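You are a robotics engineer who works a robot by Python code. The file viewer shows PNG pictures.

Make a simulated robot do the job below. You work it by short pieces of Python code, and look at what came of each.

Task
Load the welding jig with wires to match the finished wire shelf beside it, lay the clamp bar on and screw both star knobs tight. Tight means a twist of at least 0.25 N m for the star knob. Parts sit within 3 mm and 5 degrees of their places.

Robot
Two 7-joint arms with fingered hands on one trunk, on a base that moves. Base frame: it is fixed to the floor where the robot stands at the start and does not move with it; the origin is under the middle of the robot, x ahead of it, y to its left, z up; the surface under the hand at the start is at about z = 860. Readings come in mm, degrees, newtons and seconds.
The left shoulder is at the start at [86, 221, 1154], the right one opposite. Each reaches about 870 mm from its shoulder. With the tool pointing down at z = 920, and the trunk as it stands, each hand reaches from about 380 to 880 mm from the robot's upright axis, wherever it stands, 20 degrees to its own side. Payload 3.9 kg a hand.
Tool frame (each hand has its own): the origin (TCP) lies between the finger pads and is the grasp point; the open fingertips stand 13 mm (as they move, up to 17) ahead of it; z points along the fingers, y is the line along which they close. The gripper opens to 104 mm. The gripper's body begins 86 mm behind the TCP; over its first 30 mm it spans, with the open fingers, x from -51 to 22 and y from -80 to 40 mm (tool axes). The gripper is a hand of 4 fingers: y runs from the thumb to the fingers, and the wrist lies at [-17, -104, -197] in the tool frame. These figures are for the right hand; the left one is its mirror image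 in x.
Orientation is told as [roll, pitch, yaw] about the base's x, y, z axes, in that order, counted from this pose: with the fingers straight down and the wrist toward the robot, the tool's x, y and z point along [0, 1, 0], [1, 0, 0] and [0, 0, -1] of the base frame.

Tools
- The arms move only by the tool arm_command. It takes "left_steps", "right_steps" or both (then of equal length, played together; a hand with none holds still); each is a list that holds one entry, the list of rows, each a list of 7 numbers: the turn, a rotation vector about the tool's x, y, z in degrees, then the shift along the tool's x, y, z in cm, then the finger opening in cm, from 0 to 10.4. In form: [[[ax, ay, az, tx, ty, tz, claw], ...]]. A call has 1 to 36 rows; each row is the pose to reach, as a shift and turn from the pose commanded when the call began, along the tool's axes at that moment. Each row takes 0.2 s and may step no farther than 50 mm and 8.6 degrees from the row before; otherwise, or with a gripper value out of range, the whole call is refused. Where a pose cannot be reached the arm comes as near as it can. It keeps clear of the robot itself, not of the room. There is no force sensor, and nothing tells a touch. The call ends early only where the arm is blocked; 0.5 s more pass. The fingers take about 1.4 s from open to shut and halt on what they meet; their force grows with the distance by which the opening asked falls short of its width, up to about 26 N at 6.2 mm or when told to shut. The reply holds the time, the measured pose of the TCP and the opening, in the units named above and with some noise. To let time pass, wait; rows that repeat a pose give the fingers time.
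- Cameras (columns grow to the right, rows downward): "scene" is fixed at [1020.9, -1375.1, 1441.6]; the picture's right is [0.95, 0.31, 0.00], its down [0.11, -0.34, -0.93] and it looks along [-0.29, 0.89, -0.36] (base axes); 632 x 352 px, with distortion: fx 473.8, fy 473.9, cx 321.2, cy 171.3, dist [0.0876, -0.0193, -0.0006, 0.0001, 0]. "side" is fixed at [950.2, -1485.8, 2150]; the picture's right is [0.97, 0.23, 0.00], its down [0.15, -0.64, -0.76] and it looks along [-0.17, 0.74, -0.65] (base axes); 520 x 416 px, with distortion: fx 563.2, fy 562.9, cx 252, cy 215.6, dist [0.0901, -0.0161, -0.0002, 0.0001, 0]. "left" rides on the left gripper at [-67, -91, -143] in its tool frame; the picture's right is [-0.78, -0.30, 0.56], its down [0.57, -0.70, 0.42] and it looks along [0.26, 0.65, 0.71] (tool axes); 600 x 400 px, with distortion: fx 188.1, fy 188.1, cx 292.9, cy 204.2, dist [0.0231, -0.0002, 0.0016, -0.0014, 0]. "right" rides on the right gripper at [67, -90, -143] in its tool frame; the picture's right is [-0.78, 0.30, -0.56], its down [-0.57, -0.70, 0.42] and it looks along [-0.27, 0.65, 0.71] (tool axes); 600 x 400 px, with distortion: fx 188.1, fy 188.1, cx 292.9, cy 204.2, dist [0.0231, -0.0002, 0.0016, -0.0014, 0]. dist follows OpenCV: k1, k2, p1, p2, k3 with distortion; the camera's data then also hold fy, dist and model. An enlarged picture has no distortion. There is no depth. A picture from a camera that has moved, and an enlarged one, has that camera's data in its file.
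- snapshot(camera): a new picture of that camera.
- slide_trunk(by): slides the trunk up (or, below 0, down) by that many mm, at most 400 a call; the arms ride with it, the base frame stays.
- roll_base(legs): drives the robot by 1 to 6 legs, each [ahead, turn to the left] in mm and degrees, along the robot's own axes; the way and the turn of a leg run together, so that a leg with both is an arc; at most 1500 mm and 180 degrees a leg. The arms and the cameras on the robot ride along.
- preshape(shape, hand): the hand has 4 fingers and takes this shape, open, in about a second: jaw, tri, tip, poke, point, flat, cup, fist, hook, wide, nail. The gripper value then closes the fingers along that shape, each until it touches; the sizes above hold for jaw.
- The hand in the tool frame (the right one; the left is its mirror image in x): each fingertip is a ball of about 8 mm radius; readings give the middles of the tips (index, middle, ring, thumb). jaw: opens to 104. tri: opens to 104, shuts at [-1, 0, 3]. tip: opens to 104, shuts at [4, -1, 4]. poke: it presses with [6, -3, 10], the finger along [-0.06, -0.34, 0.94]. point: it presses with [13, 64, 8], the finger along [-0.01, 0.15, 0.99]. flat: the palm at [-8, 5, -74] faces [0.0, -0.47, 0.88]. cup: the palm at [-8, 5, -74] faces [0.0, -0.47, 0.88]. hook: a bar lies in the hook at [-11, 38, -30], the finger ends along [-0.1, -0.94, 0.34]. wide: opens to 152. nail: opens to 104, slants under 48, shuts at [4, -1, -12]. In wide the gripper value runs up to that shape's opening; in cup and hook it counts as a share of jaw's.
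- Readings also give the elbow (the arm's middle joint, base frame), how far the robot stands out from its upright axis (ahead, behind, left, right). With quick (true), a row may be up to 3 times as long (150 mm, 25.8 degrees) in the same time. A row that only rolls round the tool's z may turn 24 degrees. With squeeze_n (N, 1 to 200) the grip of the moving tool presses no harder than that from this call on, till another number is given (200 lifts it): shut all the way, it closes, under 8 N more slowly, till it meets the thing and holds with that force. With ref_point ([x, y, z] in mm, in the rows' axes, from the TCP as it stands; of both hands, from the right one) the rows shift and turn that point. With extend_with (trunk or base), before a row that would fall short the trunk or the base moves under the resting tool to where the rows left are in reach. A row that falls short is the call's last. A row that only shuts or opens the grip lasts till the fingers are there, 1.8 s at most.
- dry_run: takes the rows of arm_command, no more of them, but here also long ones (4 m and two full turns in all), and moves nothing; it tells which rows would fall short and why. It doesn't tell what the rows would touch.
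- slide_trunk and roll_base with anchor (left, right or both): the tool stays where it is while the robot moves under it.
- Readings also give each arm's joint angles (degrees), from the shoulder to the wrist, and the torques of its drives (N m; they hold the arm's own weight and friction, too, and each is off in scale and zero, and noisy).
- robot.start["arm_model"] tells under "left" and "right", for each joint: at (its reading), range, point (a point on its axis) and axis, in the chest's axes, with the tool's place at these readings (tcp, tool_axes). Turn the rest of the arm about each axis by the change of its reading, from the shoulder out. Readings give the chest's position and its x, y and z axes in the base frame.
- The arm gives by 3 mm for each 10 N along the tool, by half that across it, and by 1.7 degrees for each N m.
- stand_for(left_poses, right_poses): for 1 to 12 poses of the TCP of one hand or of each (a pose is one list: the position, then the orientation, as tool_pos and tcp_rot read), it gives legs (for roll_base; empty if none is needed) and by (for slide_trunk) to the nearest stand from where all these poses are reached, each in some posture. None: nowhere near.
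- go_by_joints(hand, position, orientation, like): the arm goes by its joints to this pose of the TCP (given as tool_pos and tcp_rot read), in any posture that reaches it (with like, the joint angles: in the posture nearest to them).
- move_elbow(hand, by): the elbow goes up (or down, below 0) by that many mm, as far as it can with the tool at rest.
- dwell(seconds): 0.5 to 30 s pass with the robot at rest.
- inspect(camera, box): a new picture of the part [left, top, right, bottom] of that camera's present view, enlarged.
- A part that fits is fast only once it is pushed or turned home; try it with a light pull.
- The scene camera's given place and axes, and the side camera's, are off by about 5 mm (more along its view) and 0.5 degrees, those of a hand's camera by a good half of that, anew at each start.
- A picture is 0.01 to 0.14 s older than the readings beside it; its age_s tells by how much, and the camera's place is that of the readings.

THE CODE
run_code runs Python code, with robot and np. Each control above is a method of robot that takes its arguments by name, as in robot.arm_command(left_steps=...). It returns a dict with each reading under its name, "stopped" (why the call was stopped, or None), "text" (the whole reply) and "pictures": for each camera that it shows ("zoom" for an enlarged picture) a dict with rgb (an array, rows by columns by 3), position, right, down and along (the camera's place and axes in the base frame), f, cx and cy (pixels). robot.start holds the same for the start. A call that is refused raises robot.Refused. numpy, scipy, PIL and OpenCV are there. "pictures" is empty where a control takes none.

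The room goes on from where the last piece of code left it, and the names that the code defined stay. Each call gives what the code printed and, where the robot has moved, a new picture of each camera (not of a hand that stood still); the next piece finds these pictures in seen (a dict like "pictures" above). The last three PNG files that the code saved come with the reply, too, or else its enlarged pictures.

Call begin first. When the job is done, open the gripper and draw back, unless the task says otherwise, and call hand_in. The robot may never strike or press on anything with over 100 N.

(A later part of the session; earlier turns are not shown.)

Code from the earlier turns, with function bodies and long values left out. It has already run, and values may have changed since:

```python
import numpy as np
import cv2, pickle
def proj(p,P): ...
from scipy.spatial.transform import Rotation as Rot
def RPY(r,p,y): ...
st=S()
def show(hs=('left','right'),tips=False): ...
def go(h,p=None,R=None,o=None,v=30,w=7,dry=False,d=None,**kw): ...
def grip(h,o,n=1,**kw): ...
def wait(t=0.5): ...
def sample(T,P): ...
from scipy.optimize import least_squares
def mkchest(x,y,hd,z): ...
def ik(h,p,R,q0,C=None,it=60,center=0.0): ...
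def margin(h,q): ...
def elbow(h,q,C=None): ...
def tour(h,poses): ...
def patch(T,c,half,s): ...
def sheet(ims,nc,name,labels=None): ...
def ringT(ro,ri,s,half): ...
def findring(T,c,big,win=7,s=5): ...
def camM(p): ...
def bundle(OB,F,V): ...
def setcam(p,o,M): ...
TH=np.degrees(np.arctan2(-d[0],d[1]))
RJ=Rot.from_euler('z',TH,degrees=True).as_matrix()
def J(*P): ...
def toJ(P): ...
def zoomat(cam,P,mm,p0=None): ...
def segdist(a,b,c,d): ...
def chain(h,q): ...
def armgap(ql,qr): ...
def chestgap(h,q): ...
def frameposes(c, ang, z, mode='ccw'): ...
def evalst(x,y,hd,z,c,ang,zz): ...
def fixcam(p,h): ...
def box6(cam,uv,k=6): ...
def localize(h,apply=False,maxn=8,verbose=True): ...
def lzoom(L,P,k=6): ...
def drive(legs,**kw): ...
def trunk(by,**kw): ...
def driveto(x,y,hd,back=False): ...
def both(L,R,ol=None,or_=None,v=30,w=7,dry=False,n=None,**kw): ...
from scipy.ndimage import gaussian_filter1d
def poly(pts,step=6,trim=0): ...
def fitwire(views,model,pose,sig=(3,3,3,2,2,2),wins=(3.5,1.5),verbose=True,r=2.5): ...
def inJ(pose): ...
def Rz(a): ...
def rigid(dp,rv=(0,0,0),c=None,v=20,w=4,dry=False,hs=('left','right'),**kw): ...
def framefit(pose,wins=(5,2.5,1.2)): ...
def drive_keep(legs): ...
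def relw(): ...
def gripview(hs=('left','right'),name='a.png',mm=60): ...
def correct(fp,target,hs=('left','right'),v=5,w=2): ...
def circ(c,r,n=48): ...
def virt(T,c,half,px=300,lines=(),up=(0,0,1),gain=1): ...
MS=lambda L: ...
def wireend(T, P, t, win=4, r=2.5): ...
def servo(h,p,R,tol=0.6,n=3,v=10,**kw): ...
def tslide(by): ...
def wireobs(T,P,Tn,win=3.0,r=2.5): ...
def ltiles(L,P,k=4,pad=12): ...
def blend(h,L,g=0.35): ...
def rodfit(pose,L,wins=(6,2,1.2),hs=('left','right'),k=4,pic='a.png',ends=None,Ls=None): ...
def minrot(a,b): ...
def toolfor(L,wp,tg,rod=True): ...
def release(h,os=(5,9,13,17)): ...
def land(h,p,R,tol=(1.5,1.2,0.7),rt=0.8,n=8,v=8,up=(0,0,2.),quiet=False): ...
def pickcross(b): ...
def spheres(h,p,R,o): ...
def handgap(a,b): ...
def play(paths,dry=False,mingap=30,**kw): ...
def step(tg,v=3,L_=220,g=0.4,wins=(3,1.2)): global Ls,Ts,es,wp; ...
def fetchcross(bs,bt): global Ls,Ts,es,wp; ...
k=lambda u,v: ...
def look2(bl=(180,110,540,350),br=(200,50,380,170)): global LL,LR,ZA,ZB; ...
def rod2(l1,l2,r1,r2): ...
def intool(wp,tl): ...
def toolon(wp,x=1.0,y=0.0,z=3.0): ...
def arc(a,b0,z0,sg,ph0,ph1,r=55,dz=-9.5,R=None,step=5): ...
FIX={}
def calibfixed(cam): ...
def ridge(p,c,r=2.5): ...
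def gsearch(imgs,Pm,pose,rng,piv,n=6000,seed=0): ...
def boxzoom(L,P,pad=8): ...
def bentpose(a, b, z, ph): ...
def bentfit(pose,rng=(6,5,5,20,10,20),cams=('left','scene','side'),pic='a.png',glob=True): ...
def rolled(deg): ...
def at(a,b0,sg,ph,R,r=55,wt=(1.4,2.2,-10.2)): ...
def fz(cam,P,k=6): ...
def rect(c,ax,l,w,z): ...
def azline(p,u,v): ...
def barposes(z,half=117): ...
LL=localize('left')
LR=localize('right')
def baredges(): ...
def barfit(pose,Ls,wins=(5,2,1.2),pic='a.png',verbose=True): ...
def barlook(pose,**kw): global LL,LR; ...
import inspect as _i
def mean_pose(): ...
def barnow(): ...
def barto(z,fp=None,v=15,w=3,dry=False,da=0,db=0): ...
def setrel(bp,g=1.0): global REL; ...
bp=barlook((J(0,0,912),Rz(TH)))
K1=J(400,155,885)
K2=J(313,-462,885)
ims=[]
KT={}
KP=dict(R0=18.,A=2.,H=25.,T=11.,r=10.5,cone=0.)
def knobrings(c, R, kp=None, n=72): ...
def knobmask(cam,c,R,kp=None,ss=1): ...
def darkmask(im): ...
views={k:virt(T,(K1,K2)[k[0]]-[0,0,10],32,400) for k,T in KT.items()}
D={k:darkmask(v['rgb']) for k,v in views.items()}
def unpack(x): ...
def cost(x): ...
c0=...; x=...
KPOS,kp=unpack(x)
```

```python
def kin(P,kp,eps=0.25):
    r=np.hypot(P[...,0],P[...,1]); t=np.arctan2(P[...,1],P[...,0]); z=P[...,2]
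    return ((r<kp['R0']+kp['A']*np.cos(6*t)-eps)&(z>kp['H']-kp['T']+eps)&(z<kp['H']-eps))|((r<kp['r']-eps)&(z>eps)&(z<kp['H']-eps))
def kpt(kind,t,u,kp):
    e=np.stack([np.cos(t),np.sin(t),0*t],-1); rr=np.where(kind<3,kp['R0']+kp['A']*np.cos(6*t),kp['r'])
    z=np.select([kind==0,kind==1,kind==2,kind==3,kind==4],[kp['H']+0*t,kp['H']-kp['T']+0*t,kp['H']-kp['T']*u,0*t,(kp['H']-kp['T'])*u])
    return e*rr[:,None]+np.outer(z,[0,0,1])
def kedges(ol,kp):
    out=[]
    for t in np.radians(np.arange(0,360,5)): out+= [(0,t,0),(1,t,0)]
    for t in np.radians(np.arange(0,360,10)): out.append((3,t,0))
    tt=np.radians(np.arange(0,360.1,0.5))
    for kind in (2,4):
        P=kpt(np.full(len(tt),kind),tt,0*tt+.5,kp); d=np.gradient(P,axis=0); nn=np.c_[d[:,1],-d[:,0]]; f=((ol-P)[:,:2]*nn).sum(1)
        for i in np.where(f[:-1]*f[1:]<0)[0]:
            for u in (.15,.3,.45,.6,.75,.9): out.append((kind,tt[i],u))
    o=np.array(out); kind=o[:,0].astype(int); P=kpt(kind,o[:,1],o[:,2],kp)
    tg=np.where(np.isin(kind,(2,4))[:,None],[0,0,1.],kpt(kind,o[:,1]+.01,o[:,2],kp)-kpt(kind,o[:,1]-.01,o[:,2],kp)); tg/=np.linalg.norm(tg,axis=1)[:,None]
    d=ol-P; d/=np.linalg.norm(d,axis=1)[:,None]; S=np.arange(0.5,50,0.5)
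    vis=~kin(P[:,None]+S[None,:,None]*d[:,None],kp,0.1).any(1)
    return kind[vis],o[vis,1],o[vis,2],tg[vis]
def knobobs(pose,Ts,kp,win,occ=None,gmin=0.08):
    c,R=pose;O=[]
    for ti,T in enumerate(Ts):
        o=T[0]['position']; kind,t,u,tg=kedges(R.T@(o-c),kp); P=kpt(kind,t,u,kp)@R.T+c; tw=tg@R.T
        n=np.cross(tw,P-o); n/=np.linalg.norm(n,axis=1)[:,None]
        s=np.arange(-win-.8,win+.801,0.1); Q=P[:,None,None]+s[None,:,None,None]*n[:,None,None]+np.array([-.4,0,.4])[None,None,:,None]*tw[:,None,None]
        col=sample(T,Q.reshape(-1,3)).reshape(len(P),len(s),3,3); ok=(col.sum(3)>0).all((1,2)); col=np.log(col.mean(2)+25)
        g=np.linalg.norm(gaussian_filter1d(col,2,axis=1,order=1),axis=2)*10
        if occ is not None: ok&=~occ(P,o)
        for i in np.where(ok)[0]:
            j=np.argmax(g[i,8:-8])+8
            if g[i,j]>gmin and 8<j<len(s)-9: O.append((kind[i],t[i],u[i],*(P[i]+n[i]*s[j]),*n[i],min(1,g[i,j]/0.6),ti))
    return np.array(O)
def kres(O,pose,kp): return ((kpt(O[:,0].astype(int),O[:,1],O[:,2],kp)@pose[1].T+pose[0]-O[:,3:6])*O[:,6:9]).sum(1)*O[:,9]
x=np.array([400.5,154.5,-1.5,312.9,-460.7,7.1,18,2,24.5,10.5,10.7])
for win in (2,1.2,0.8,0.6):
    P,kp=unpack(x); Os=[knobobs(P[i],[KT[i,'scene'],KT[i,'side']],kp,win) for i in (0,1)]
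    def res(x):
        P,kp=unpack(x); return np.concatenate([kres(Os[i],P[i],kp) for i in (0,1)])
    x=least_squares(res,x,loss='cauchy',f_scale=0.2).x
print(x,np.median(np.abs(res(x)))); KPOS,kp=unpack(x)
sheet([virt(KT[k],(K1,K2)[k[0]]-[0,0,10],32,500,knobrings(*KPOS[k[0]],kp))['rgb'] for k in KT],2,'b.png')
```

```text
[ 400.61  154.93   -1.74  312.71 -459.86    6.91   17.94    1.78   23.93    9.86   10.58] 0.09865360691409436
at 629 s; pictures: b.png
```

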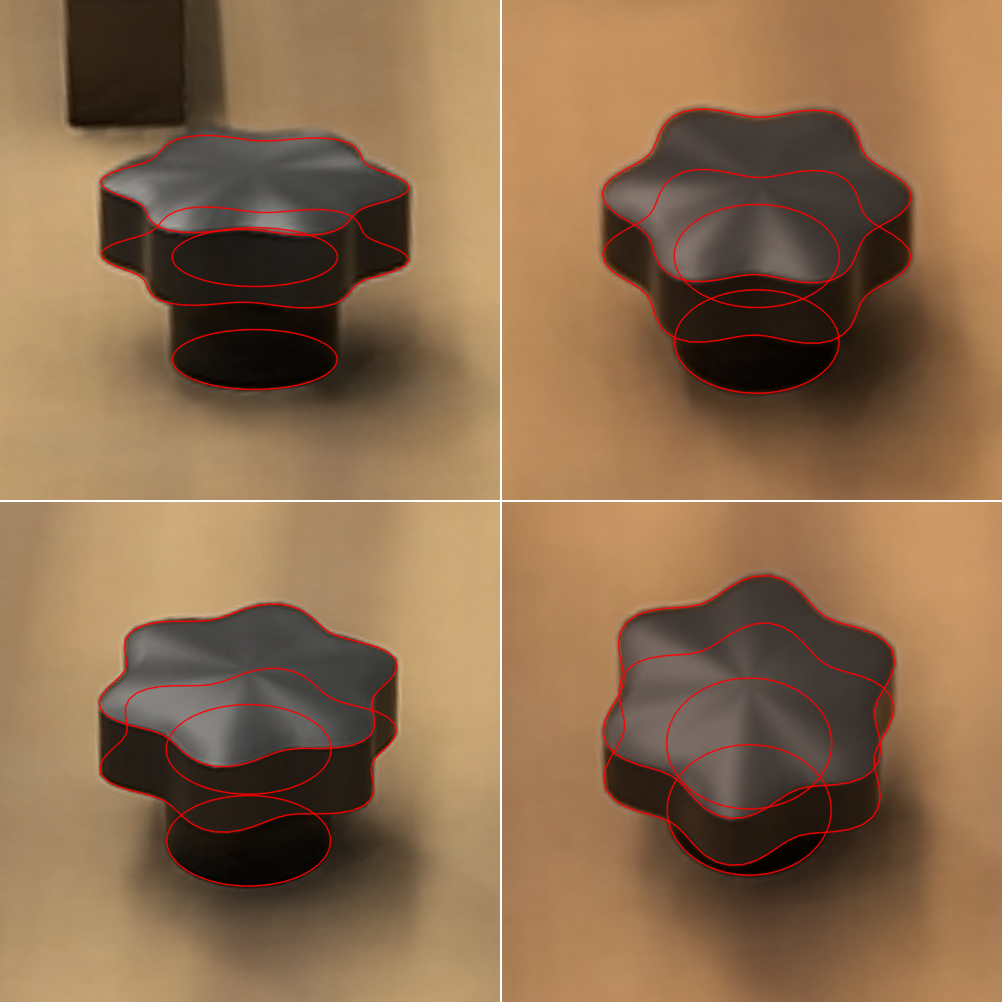

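```python
KP=dict(R0=18.,A=1.8,H=24.,T=10.,r=10.65)
SR=J(0,-205,921.5); SL=J(0,205,921.5)
ql=np.array(st.last['left_joint angles']);qr=np.array(st.last['right_joint angles'])
def yrange(h,p,C,q0,m=8):
    q,e=ik(h,p,RPY(0,0,np.degrees(np.arctan2(C[1][1,0],C[1][0,0]))),q0,C,center=0.3); y0=np.degrees(np.arctan2(C[1][1,0],C[1][0,0])); out=[];ez=[];mm=[]
    if e>1: return None
    for sg in (-1,1):
        qq=q.copy(); last=y0
        for y in np.arange(y0,y0+sg*300,sg*15):
            qq,e=ik(h,p,RPY(0,0,y),qq,C,center=0.3)
            if e>1 or margin(h,qq)<m: break
            last=y; ez.append(elbow(h,qq,C)[2])
        out.append(round(last))
    return out,round(min(ez)) if ez else None
for (x,y,hd) in [(40,24,-5),(100,0,-20),(30,-60,0),(0,-100,0),(60,-100,0),(-50,-100,0)]:
    for z in (1220,1280,1340):
        C=mkchest(x,y,hd,z)
        print(x,y,hd,z,'R',yrange('right',SR+[0,0,18],C,qr),'L',yrange('left',SL+[0,0,18],C,ql))
```

```text
40 24 -5 1220 R ([-95, 205], 1138) L ([-5, -5], None)
40 24 -5 1280 R ([-95, 190], 1176) L ([-230, 55], 1135)
40 24 -5 1340 R ([-80, 190], 1169) L ([-230, 70], 1050)
100 0 -20 1220 R ([-95, 205], 1138) L None
100 0 -20 1280 R ([-95, 205], 1165) L None
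100 0 -20 1340 R ([-95, 190], 1068) L ([-20, -20], None)
30 -60 0 1220 R ([-90, 210], 1139) L ([-225, 75], 1133)
30 -60 0 1280 R ([-90, 210], 1180) L ([-225, 75], 1155)
30 -60 0 1340 R ([-60, 210], 1153) L ([-225, 75], 1053)
0 -100 0 1220 R ([-90, 180], 1138) L ([-210, 90], 1135)
0 -100 0 1280 R ([-90, 210], 1177) L ([-210, 90], 1170)
0 -100 0 1340 R ([-60, 195], 1155) L ([-210, 90], 1064)
60 -100 0 1220 R ([-75, 225], 1140) L ([0, 0], None)
60 -100 0 1280 R ([-75, 225], 1168) L ([-225, 60], 1138)
60 -100 0 1340 R ([-75, 225], 1055) L ([-225, 90], 1050)
-50 -100 0 1220 R ([-105, 150], 1138) L ([-165, 90], 1137)
-50 -100 0 1280 R ([-105, 150], 1173) L ([-195, 90], 1173)
-50 -100 0 1340 R ([-90, 120], 1127) L ([-195, 75], 1160)
at 629 s; pictures: none, as the robot has not moved
```

```python
rigid([0,0,60],v=25)
both((np.array([520,330,1080.]),RPY(0,0,-10)),(np.array([600,-260,1040.]),RPY(0,0,15)),55,55,v=30)
show(['left','right'])
drive([[0,-20],[225,0]])
show(['left','right'])
k2=KPOS[1][0]; ky2=TH+6.91*3-30
print(k2,ky2)
print(go('right',k2+[0,0,22],ky2,dry=True)['text'])
```

```text
left pos [ 518.7  329.8 1081.2] rot [-0.2 -0.1 -9.9] w 53.2 err [-1.3 -0.2  1.2] [-0.21 -0.06  0.1 ] q [ -8  45  16 141  47 -91  20]
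right pos [ 599.1 -259.5 1040.9] rot [ 0.  -0.2 14.4] w 53.0 err [-0.9  0.5  0.9] [ 0.05 -0.19 -0.6 ] q [ 51  84 -61 122  60 -47  42]
base [244.6, -67.8, -24.5] None
left pos [ 798.5   56.8 1082.2] rot [  0.1   0.  -30. ] w 53.2 err [0. 0. 0.] [0. 0. 0.] q [ -8  46  15 141  47 -91  20]
right pos [ 673.  -525.3 1041.3] rot [ 0.  -0.1 -5.3] w 53.1 err [0. 0. 0.] [0. 0. 0.] q [ 51  84 -61 122  60 -47  42]
[ 897.68 -504.07  860.  ] -4.214989182192717
every row is in reach
right fingertips at the last pose, as now bent (base frame): [[933.0, -497.0, 877.0], [932.0, -518.0, 877.0], [889.0, -534.0, 935.0], [862.0, -502.0, 878.0]]
at 637 s; pictures: scene, right, left, side
```

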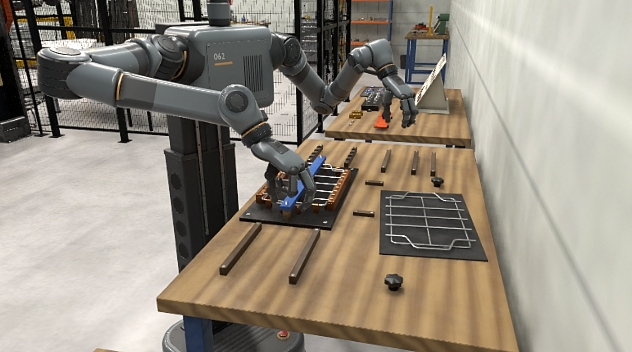

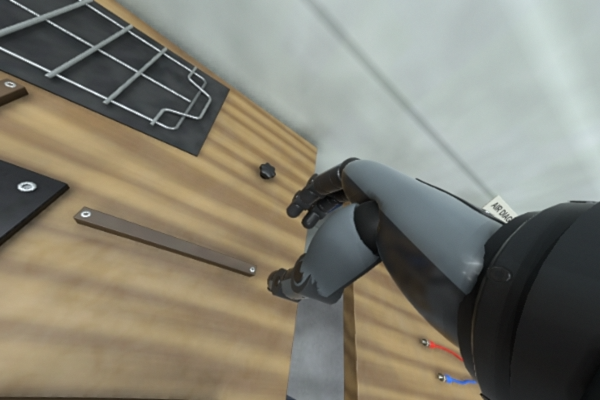

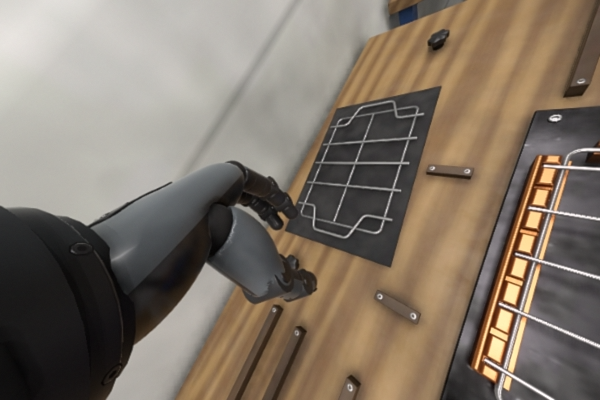

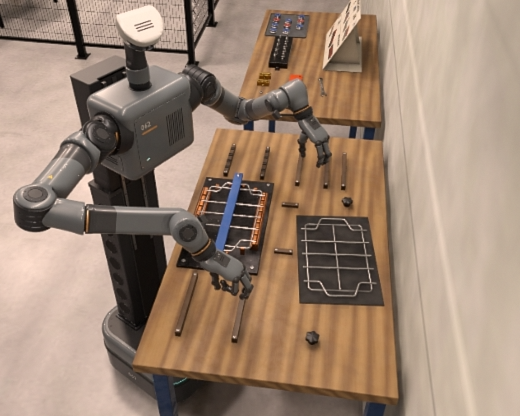

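```python
def fingerocc(h,tp,rad=11.5):
    tips=np.array(st.last[h+'_fingertips'],float); S=[]
    for i in (0,1,3):
        t=tips[i]; sg=np.sign(t[1])
        for k,dy,dz,r in ((0,0,0,9),(1,5,-6,9.5),(2,10,-13,10),(3,14,-22,10),(4,16,-32,11),(5,18,-42,11)):
            S.append((tp[0]+tp[1]@(t+[0,sg*dy*(1 if i<3 else .5),dz]),r))
    def occ(P,o):
        d=P-o; L=np.linalg.norm(d,axis=1); d=d/L[:,None]; out=np.zeros(len(P),bool)
        for c,r in S:
            s=np.clip(d@(c-o),0,L+3); out|=np.linalg.norm(o+d*s[:,None]-c,axis=1)<r
        return out
    return occ
def knobfit(pose,Ls,wins=(2.5,1.5,0.9,0.6),sig=(3,3,3,5,5,10),pic='a.png',occ=None,verbose=True,half=34):
    c0=pose[0]+pose[1]@[0,0,16]; R0_=pose[1]
    Ts=[]
    for L in Ls:
        if L['h'] in FIX: Ts.append([lzoom(L,c0)])
        else: Ts.append([lzoom(L,c0,5)])
    def ps(x):
        R=Rot.from_rotvec(np.radians(x[3:])).as_matrix()@R0_; return c0+x[:3]-R@[0,0,16],R
    x=np.zeros(6)
    for win in wins:
        O=knobobs(ps(x),Ts,KP,win,occ)
        def res(x): return np.concatenate([kres(O,ps(x),KP),x/np.array(sig)*0.3])
        for fs in (0.6,0.2): x=least_squares(res,x,loss='cauchy',f_scale=fs).x
    P=ps(x); rr=np.abs(kres(O,P,KP)/O[:,9])
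    if pic: sheet([virt(T,c0,half,420,knobrings(*P))['rgb'] for T in Ts]+[virt(T,c0,half,420)['rgb'] for T in Ts],len(Ts),pic)
    if verbose:
        print('knob n',[int((O[:,10]==i).sum()) for i in range(len(Ts))],'inl',[int(((rr<0.3)&(O[:,10]==i)).sum()) for i in range(len(Ts))],'J',toJ(P[0]),'tilt',(P[1][:,2]@RJ)[:2]*57.3,'yaw',round(kyaw(P),1))
        for L in Ls:
            if 'tool' in L:
                t=L['tool']; print('   in tool: head mid',t[1].T@(P[0]+P[1]@[0,0,19]-t[0]),'tilt',(t[1].T@P[1][:,2])[:2]*57.3,'relyaw',round((kyaw(P)-tyaw(t[1]))%60,1))
    return P
def kyaw(P): return float(np.degrees(np.arctan2(P[1][1,0],P[1][0,0])))
def tyaw(R): return float(np.degrees(np.arctan2(R[1,1],R[0,1])))
Rk=RPY(0,0,ky2); pk=k2+[0,0,22.3]-Rk@[-0.6,0,0]
go('right',pk+[0,0,50],Rk,o=52,v=30)
go('right',pk+[0,0,25],Rk,v=10)
L=localize('right')
show(['right'],tips=True)
P=knobfit(KPOS[1],[FIX['scene'],FIX['side']],sig=(3,3,.1,.1,.1,10),pic=None)
P2=knobfit(KPOS[1],[L],sig=(3,3,.1,.1,.1,10),wins=(4,2.5,1.5,.9,.6))
gripview(['right'],'b.png')
```

```text
right loc [] res 0.0 true-meas [0. 0. 0. 0. 0. 0.] true-cmd [-0.33 -0.33 -0.4 ] [-0.21 -0.09  0.01]
right pos [ 897.4 -503.8  906.9] rot [-0.2 -0.1 -4.2] w 52.4 err [-0.33 -0.33 -0.4 ] [-0.21 -0.09  0.01] q [ 64  28 -70  49  64 -38  19]
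   tips [[10.0, 34.1, 4.1], [-11.4, 34.0, 4.8], [-30.1, -6.6, -53.9], [-0.3, -35.5, 2.6]] tq [22.16, 5.89, 6.76, 1.81, -0.88, 0.66, 0.03]
knob n [144, 114] inl [142, 98] J [ 312.77 -459.73  859.97] tilt [ 0.02 -0.01] yaw 26.0
knob n [117] inl [114] J [ 312.37 -459.84  859.99] tilt [ 0.   -0.01] yaw 26.0
   in tool: head mid [-0.18 -0.08 27.91] tilt [-0.21  0.1 ] relyaw 30.2
at 641 s; pictures: scene, right, side, a.png, b.png
```

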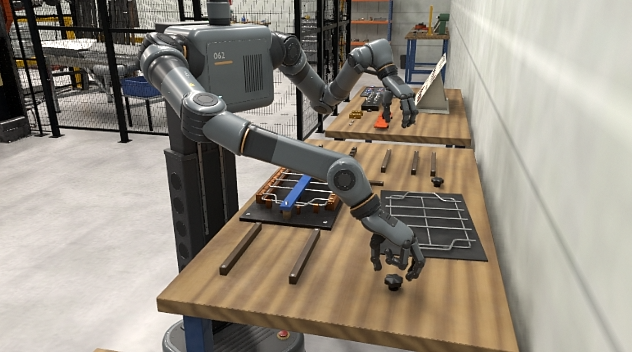

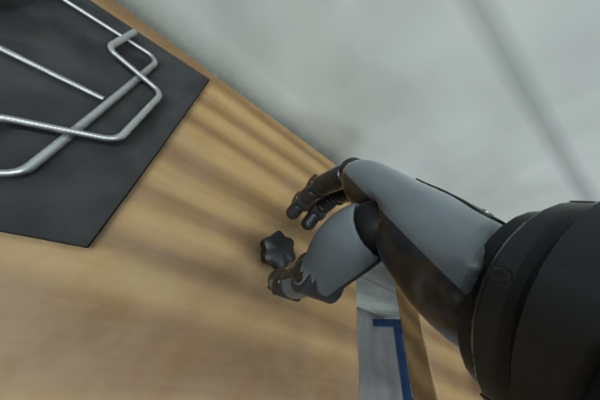

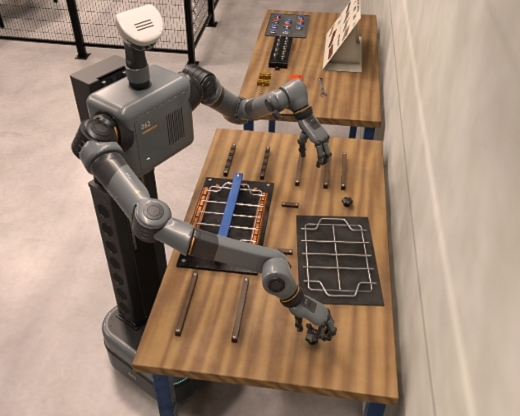

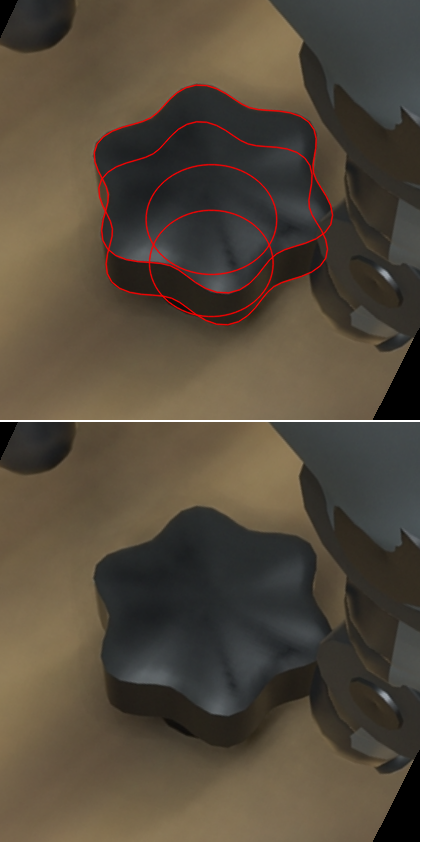

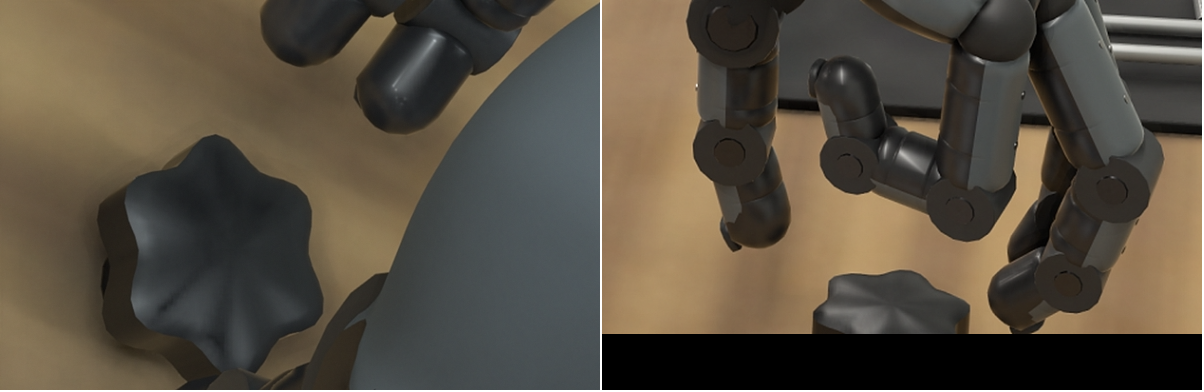

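```python
go('right',pk,Rk,v=6)
L=localize('right',verbose=False)
P2=knobfit(KPOS[1],[L],sig=(3,3,.1,.1,.1,10),wins=(3,2,1.5,.9,.6),occ=fingerocc('right',L['tool']))
hm=L['tool'][1].T@(P2[0]+[0,0,19]-L['tool'][0])
assert np.abs(hm-[-0.6,0,3.3]).max()<2.2
grip('right',44); grip('right',20,squeeze_n=15)
show(['right'],tips=True)
L=localize('right',verbose=False)
P2=knobfit(P2,[L,FIX['scene'],FIX['side']],occ=fingerocc('right',L['tool']))
gripview(['right'],'b.png')
```

```text
knob n [108] inl [106] J [ 311.55 -458.47  859.95] tilt [ 0.04 -0.03] yaw 26.0
   in tool: head mid [-0.2  -1.57  3.15] tilt [-0.22  0.14] relyaw 30.2
right pos [ 898.  -502.7  882.1] rot [-0.2 -0.1 -4.2] w 30.8 err [ 0.27  0.77 -0.2 ] [-0.21 -0.09  0.01] q [ 64  24 -70  43  66 -36  16]
   tips [[8.9, 24.7, 3.6], [-10.6, 23.9, 4.6], [-29.5, -7.0, -58.6], [-0.2, -23.6, 3.2]] tq [21.78, 4.94, 5.96, 1.74, -0.84, 0.65, 0.04]
knob n [62, 99, 74] inl [45, 79, 50] J [ 313.75 -459.69  859.29] tilt [-0.07  1.08] yaw 27.6
   in tool: head mid [-0.68  0.69  4.01] tilt [ 0.86 -0.15] relyaw 31.8
at 646 s; pictures: scene, right, side, a.png, b.png
```

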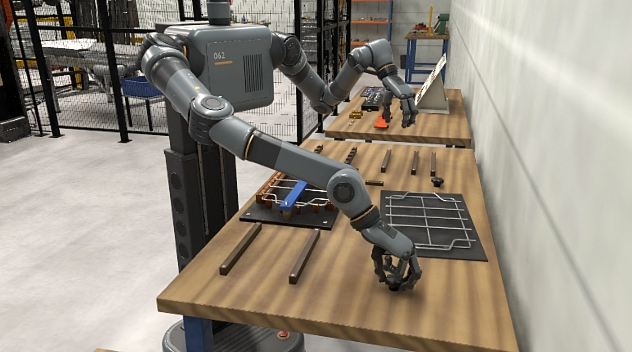

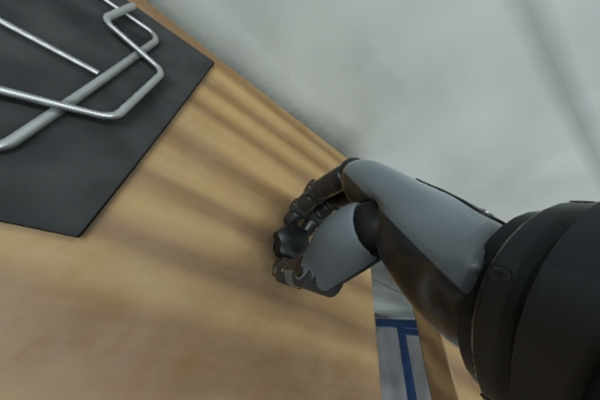

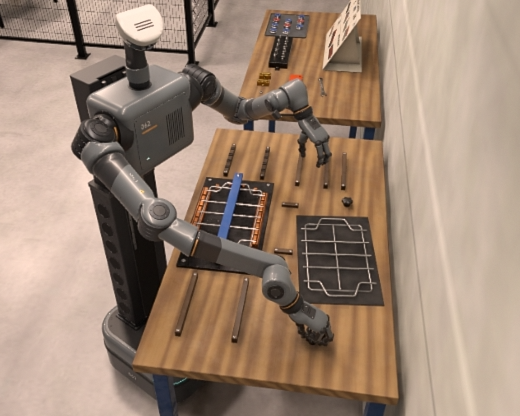

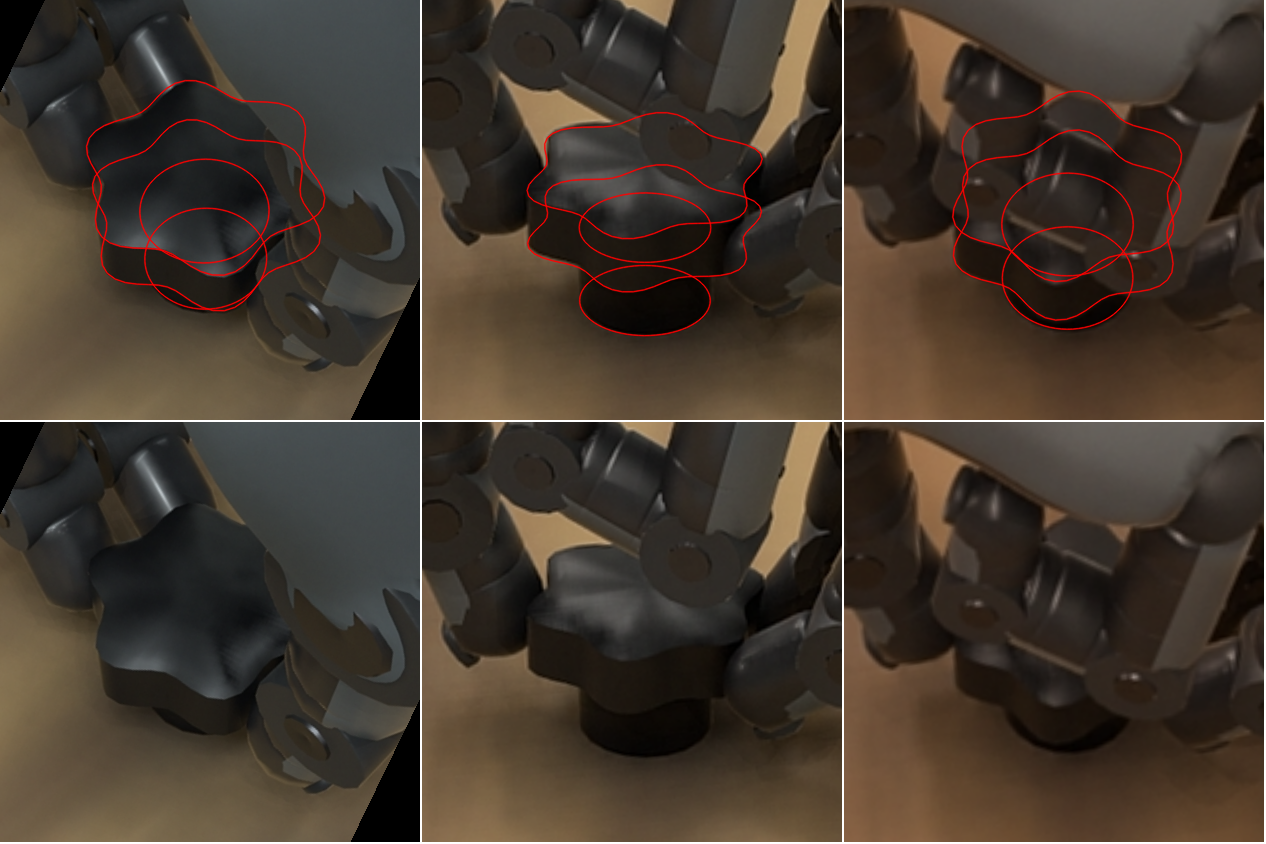

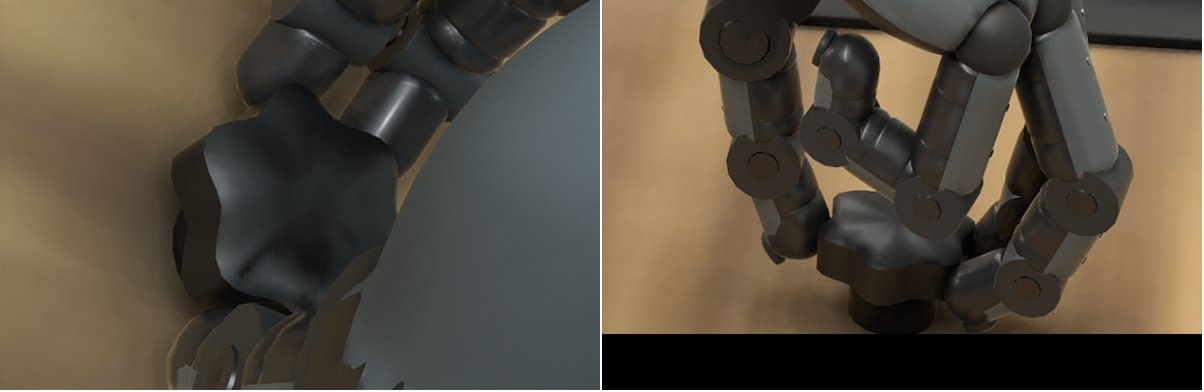

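```python
KREL=(L['tool'][1].T@(P2[0]-L['tool'][0]),L['tool'][1].T@P2[1])
def knobat(tp): return tp[0]+tp[1]@KREL[0],tp[1]@KREL[1]
go('right',d=[0,0,20],v=8); show(['right'])
go('right',[800,-480,1010],v=25)
go('right',[720,-440,1030],v=25)
drive([[-235,0],[0,18]])
show(['left','right'])
for y in (60,120,180): print(y,go('right',SR+[0,0,90],y,dry=True,w=8)['text'][:200]) if y<170 else None
```

```text
right pos [ 899.6 -502.3  901.2] rot [-0.2 -0.1 -4.2] w 30.9 err [ 1.87  1.17 -1.1 ] [-0.21 -0.09  0.01] q [ 64  27 -70  48  64 -38  18]
base [39.2, 28.6, -6.6] None
left pos [ 523.5  320.2 1080.3] rot [  0.1  -0.1 -12. ] w 53.3 err [0. 0. 0.] [0. 0. 0.] q [ -8  46  15 141  47 -90  20]
right pos [ 601.5 -179.1 1029.5] rot [ 0.   0.3 13.9] w 31.8 err [0. 0. 0.] [0. 0. 0.] q [ 54  69 -64 120  50 -57  52]
60 every row is in reach
right fingertips at the last pose, as now bent (base frame): [[568.0, -253.0, 1008.0], [585.0, -263.0, 1008.0], [587.0, -297.0, 1076.0], [551.0, -299.0, 1009.0]]
120 every row is in reach
right fingertips at the last pose, as now bent (base frame): [[544.0, -262.0, 1008.0], [561.0, -252.0, 1008.0], [591.0, -267.0, 1076.0], [575.0, -299.0, 1009.0]]
at 654 s; pictures: scene, right, left, side
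```

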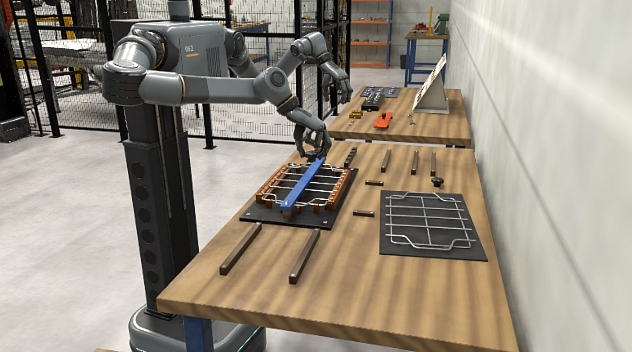

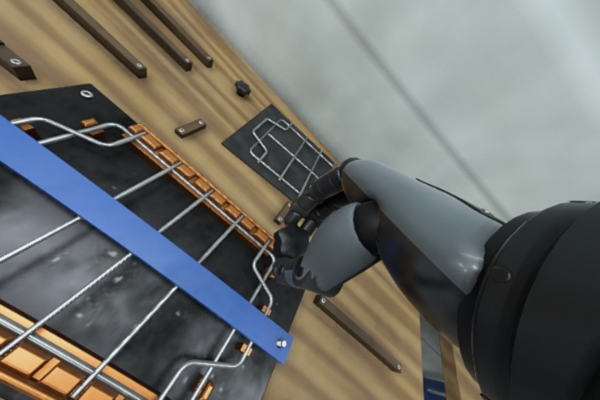

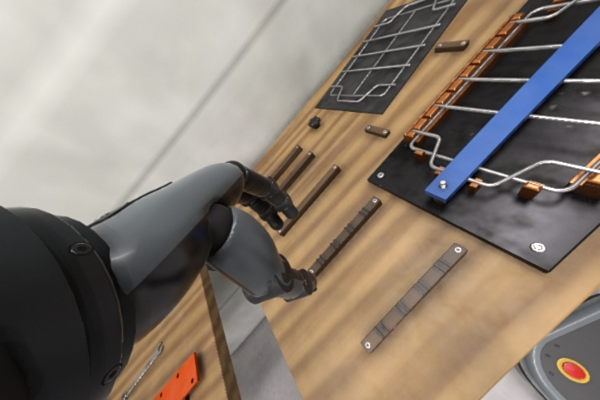

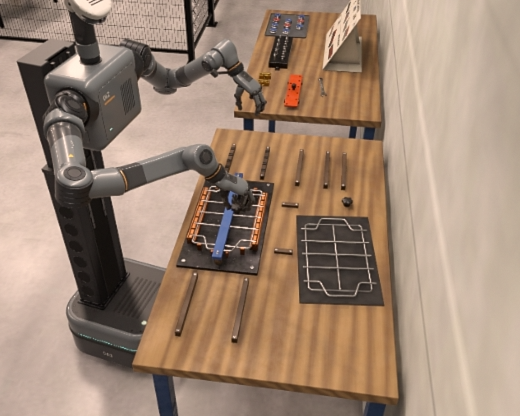

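```python
def toolfor(kp_):
    R=kp_[1]@KREL[1].T; return kp_[0]-R@KREL[0],R
def kpose(S,z,yaw):
    # knob upright over stud S with hub bottom at z, such that the tool's yaw is about 'yaw'
    rel=kyaw((None,RPY(0,0,0)@KREL[1])); return np.array([S[0],S[1],z]),Rz(yaw+rel)
def klook(h,g=1.0,cams=('scene','side'),**kw):
    global KREL,L
    L=localize(h,verbose=False,maxn=6)
    P=knobfit(knobat(L['tool']),[L]+[FIX[c] for c in cams],occ=fingerocc(h,L['tool']),**kw)
    print('   n',L['n'],'tool-cmd',(L['tool'][0]-st.cmd[h][0])@RJ,Rot.from_matrix(L['tool'][1]@st.cmd[h][1].T).as_rotvec(degrees=True))
    n=(L['tool'][1].T@(P[0]-L['tool'][0]),L['tool'][1].T@P[1])
    KREL=(KREL[0]+g*(n[0]-KREL[0]),Rot.from_rotvec(g*Rot.from_matrix(n[1]@KREL[1].T).as_rotvec()).as_matrix()@KREL[1])
    return P
go('right',*toolfor(kpose(SR,990,0)),v=25)
go('right',*toolfor(kpose(SR,937,0)),v=12)
P=klook('right',g=0.8,sig=(1.5,1.5,1.5,2,2,5))
blend('right',L,0.5)
```

```text
knob n [65, 98, 93] inl [59, 84, 77] J [   0.38 -206.13  940.17] tilt [ 0.19 -1.78] yaw 31.4
   in tool: head mid [-1.06 -0.33  0.32] tilt [-1.27  0.21] relyaw 31.6
   n 6 tool-cmd [ 1.49 -1.38 -0.54] [-0.37 -0.01 -0.16]
at 658 s; pictures: scene, right, side, a.png
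```

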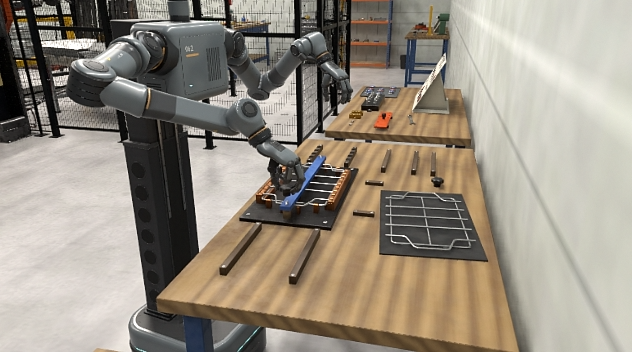

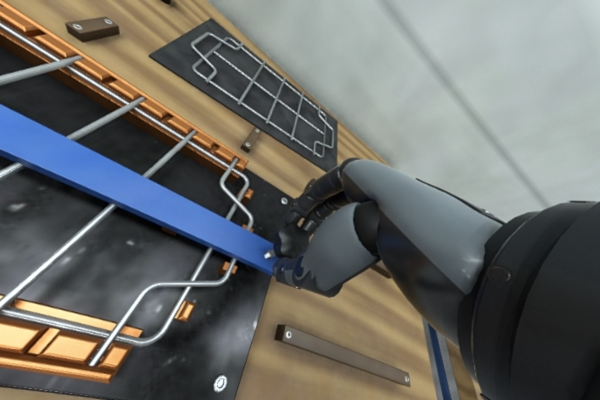

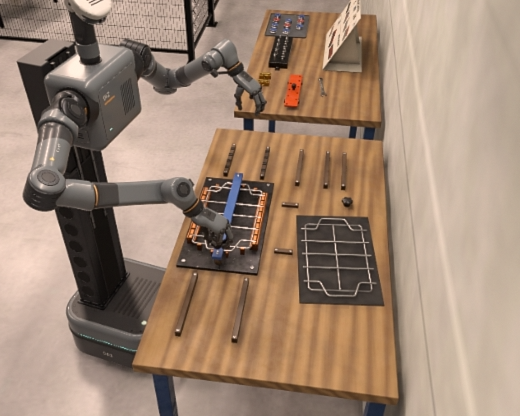

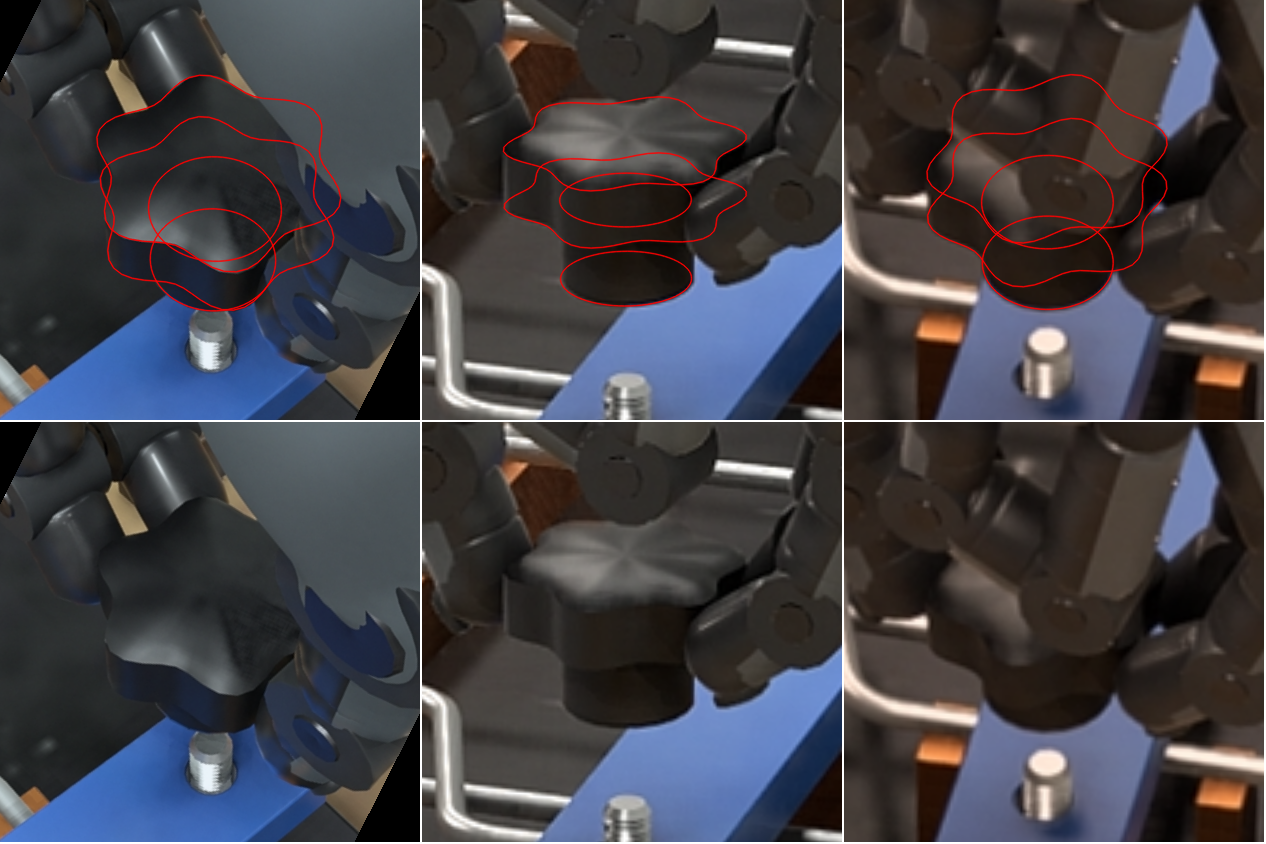

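```python
show(['right'],tips=True)
wait(3)
P=klook('right',g=0.7,sig=(1.5,1.5,1.5,2,2,5))
show(['right'],tips=True)
gripview(['right'],'b.png')
```

```text
right pos [ 563.6 -278.5  960.1] rot [ 0.5  0.1 -0.2] w 31.8 err [-0.25 -0.75  0.34] [-0.17 -0.04 -0.12] q [ 40  80 -64 121  36 -48  65]
   tips [[8.9, 24.7, 3.6], [-10.6, 23.9, 4.6], [-30.1, -4.5, -64.8], [-0.4, -23.3, 3.3]] tq [12.47, 8.3, 9.34, 2.23, -1.08, 0.35, 0.04]
knob n [69, 99, 95] inl [65, 77, 82] J [   0.33 -206.57  939.75] tilt [1.33 0.53] yaw 30.1
   in tool: head mid [-0.71 -0.01  0.74] tilt [1.13 1.15] relyaw 30.3
   n 6 tool-cmd [ 0.73 -0.68 -0.27] [-0.19 -0.01 -0.08]
right pos [ 563.6 -278.5  960.1] rot [ 0.5  0.1 -0.2] w 29.5 err [-0.25 -0.75  0.34] [-0.17 -0.04 -0.12] q [ 40  80 -64 121  36 -48  65]
   tips [[9.2, 24.1, 4.7], [-10.6, 23.9, 4.6], [-30.1, -4.5, -64.8], [0.4, -24.1, 2.9]] tq [12.25, 8.03, 9.28, 2.07, -1.06, 0.35, 0.03]
at 662 s; pictures: scene, side, a.png, b.png
```

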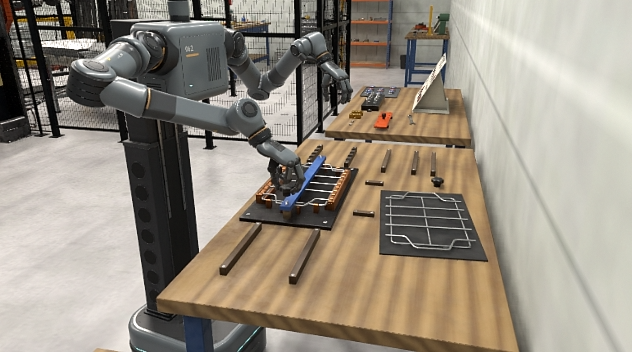

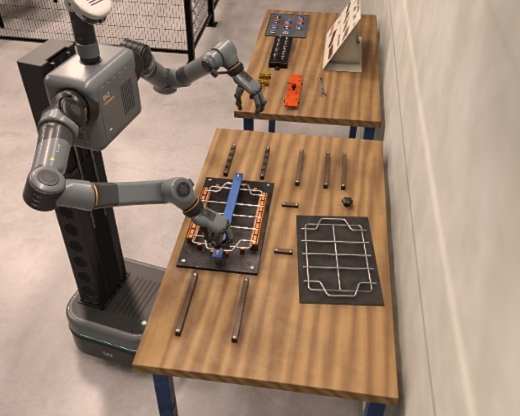

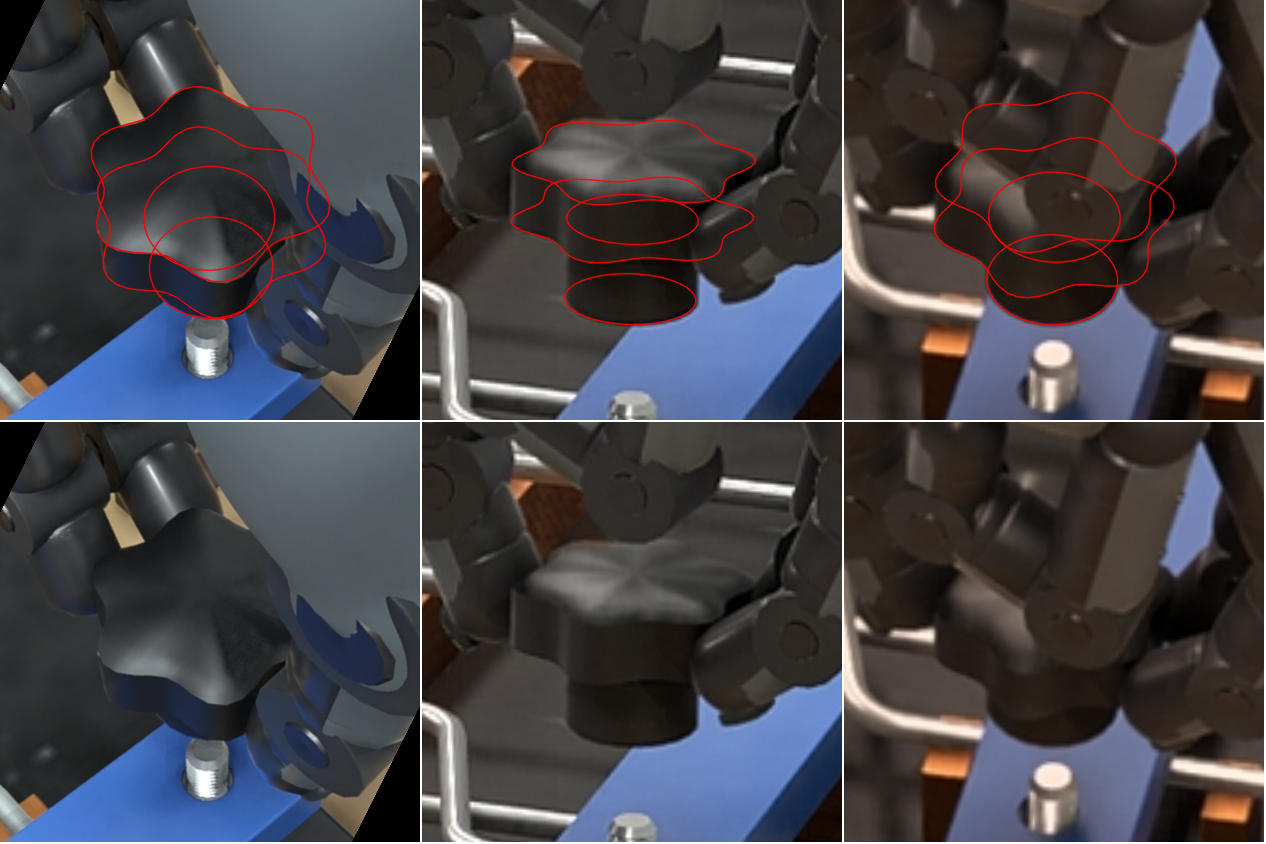

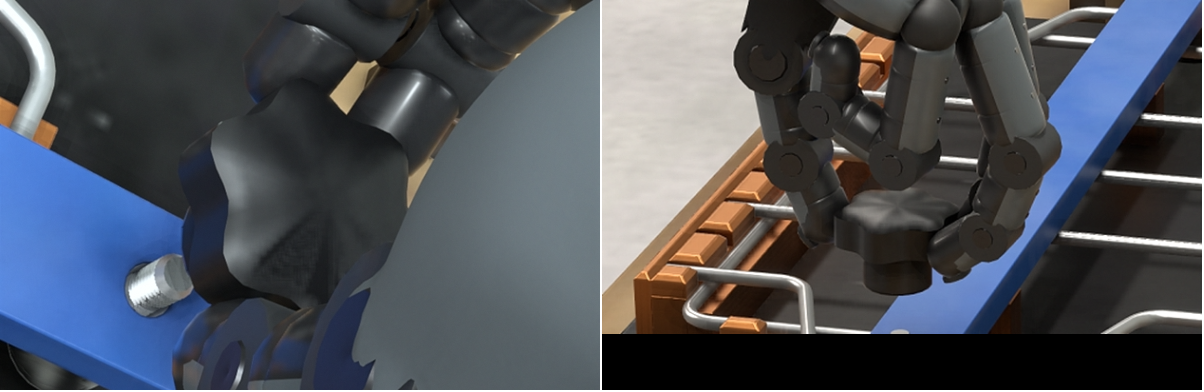

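```python
Rrel=RPY(0,0,0).T@Rz(31)
KREL=(np.array([-0.8,-0.2,19.6]),Rrel)
def turnrows(h,S,y0,y1,z0,z1,o=None,w=8.0):
    n=max(1,int(np.ceil(abs(y1-y0)/w))); o=st.op[h] if o is None else o
    return [(*toolfor(kpose(S,z0+(z1-z0)*i/n,y0+(y1-y0)*i/n)),o) for i in range(1,n+1)]
go('right',*toolfor(kpose(SR,934,0)),v=5)
rows=turnrows('right',SR,0,170,934,934)
print(play({'right':rows},dry=True)['text'][:300])
play({'right':rows})
show(['right'],tips=True); print(st.last["right joints allow a turn about the tool's z of"])
P=klook('right',g=0.3,sig=(1.5,1.5,1.5,1,1,3))
```

```text
every row is in reach
right fingertips at the last pose, as now bent (base frame): [[537.0, -283.0, 949.0], [541.0, -264.0, 950.0], [571.0, -250.0, 1018.0], [586.0, -283.0, 951.0]]
right pos [ 561.5 -279.2  953.5] rot [ -0.2  -0.3 170.2] w 30.4 err [-1.9 -0.7 -0.1] [0.25 0.26 0.2 ] q [  66   45  -69   68  105 -110 -140]
   tips [[8.7, 24.0, 4.3], [-10.6, 23.9, 4.6], [-30.1, -4.5, -64.8], [0.4, -24.1, 2.9]] tq [20.08, 6.05, 7.64, 1.33, -0.47, -0.61, 0.08]
[130.0, -40.0]
knob n [64, 88, 95] inl [57, 72, 86] J [  -2.76 -204.33  932.75] tilt [-0.41 -0.25] yaw -159.2
   in tool: head mid [-0.28  1.65  1.93] tilt [0.09 0.46] relyaw 30.6
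   n 3 tool-cmd [-0.97  0.6   0.07] [0.27 0.08 0.13]
at 668 s; pictures: scene, right, side, a.png
```

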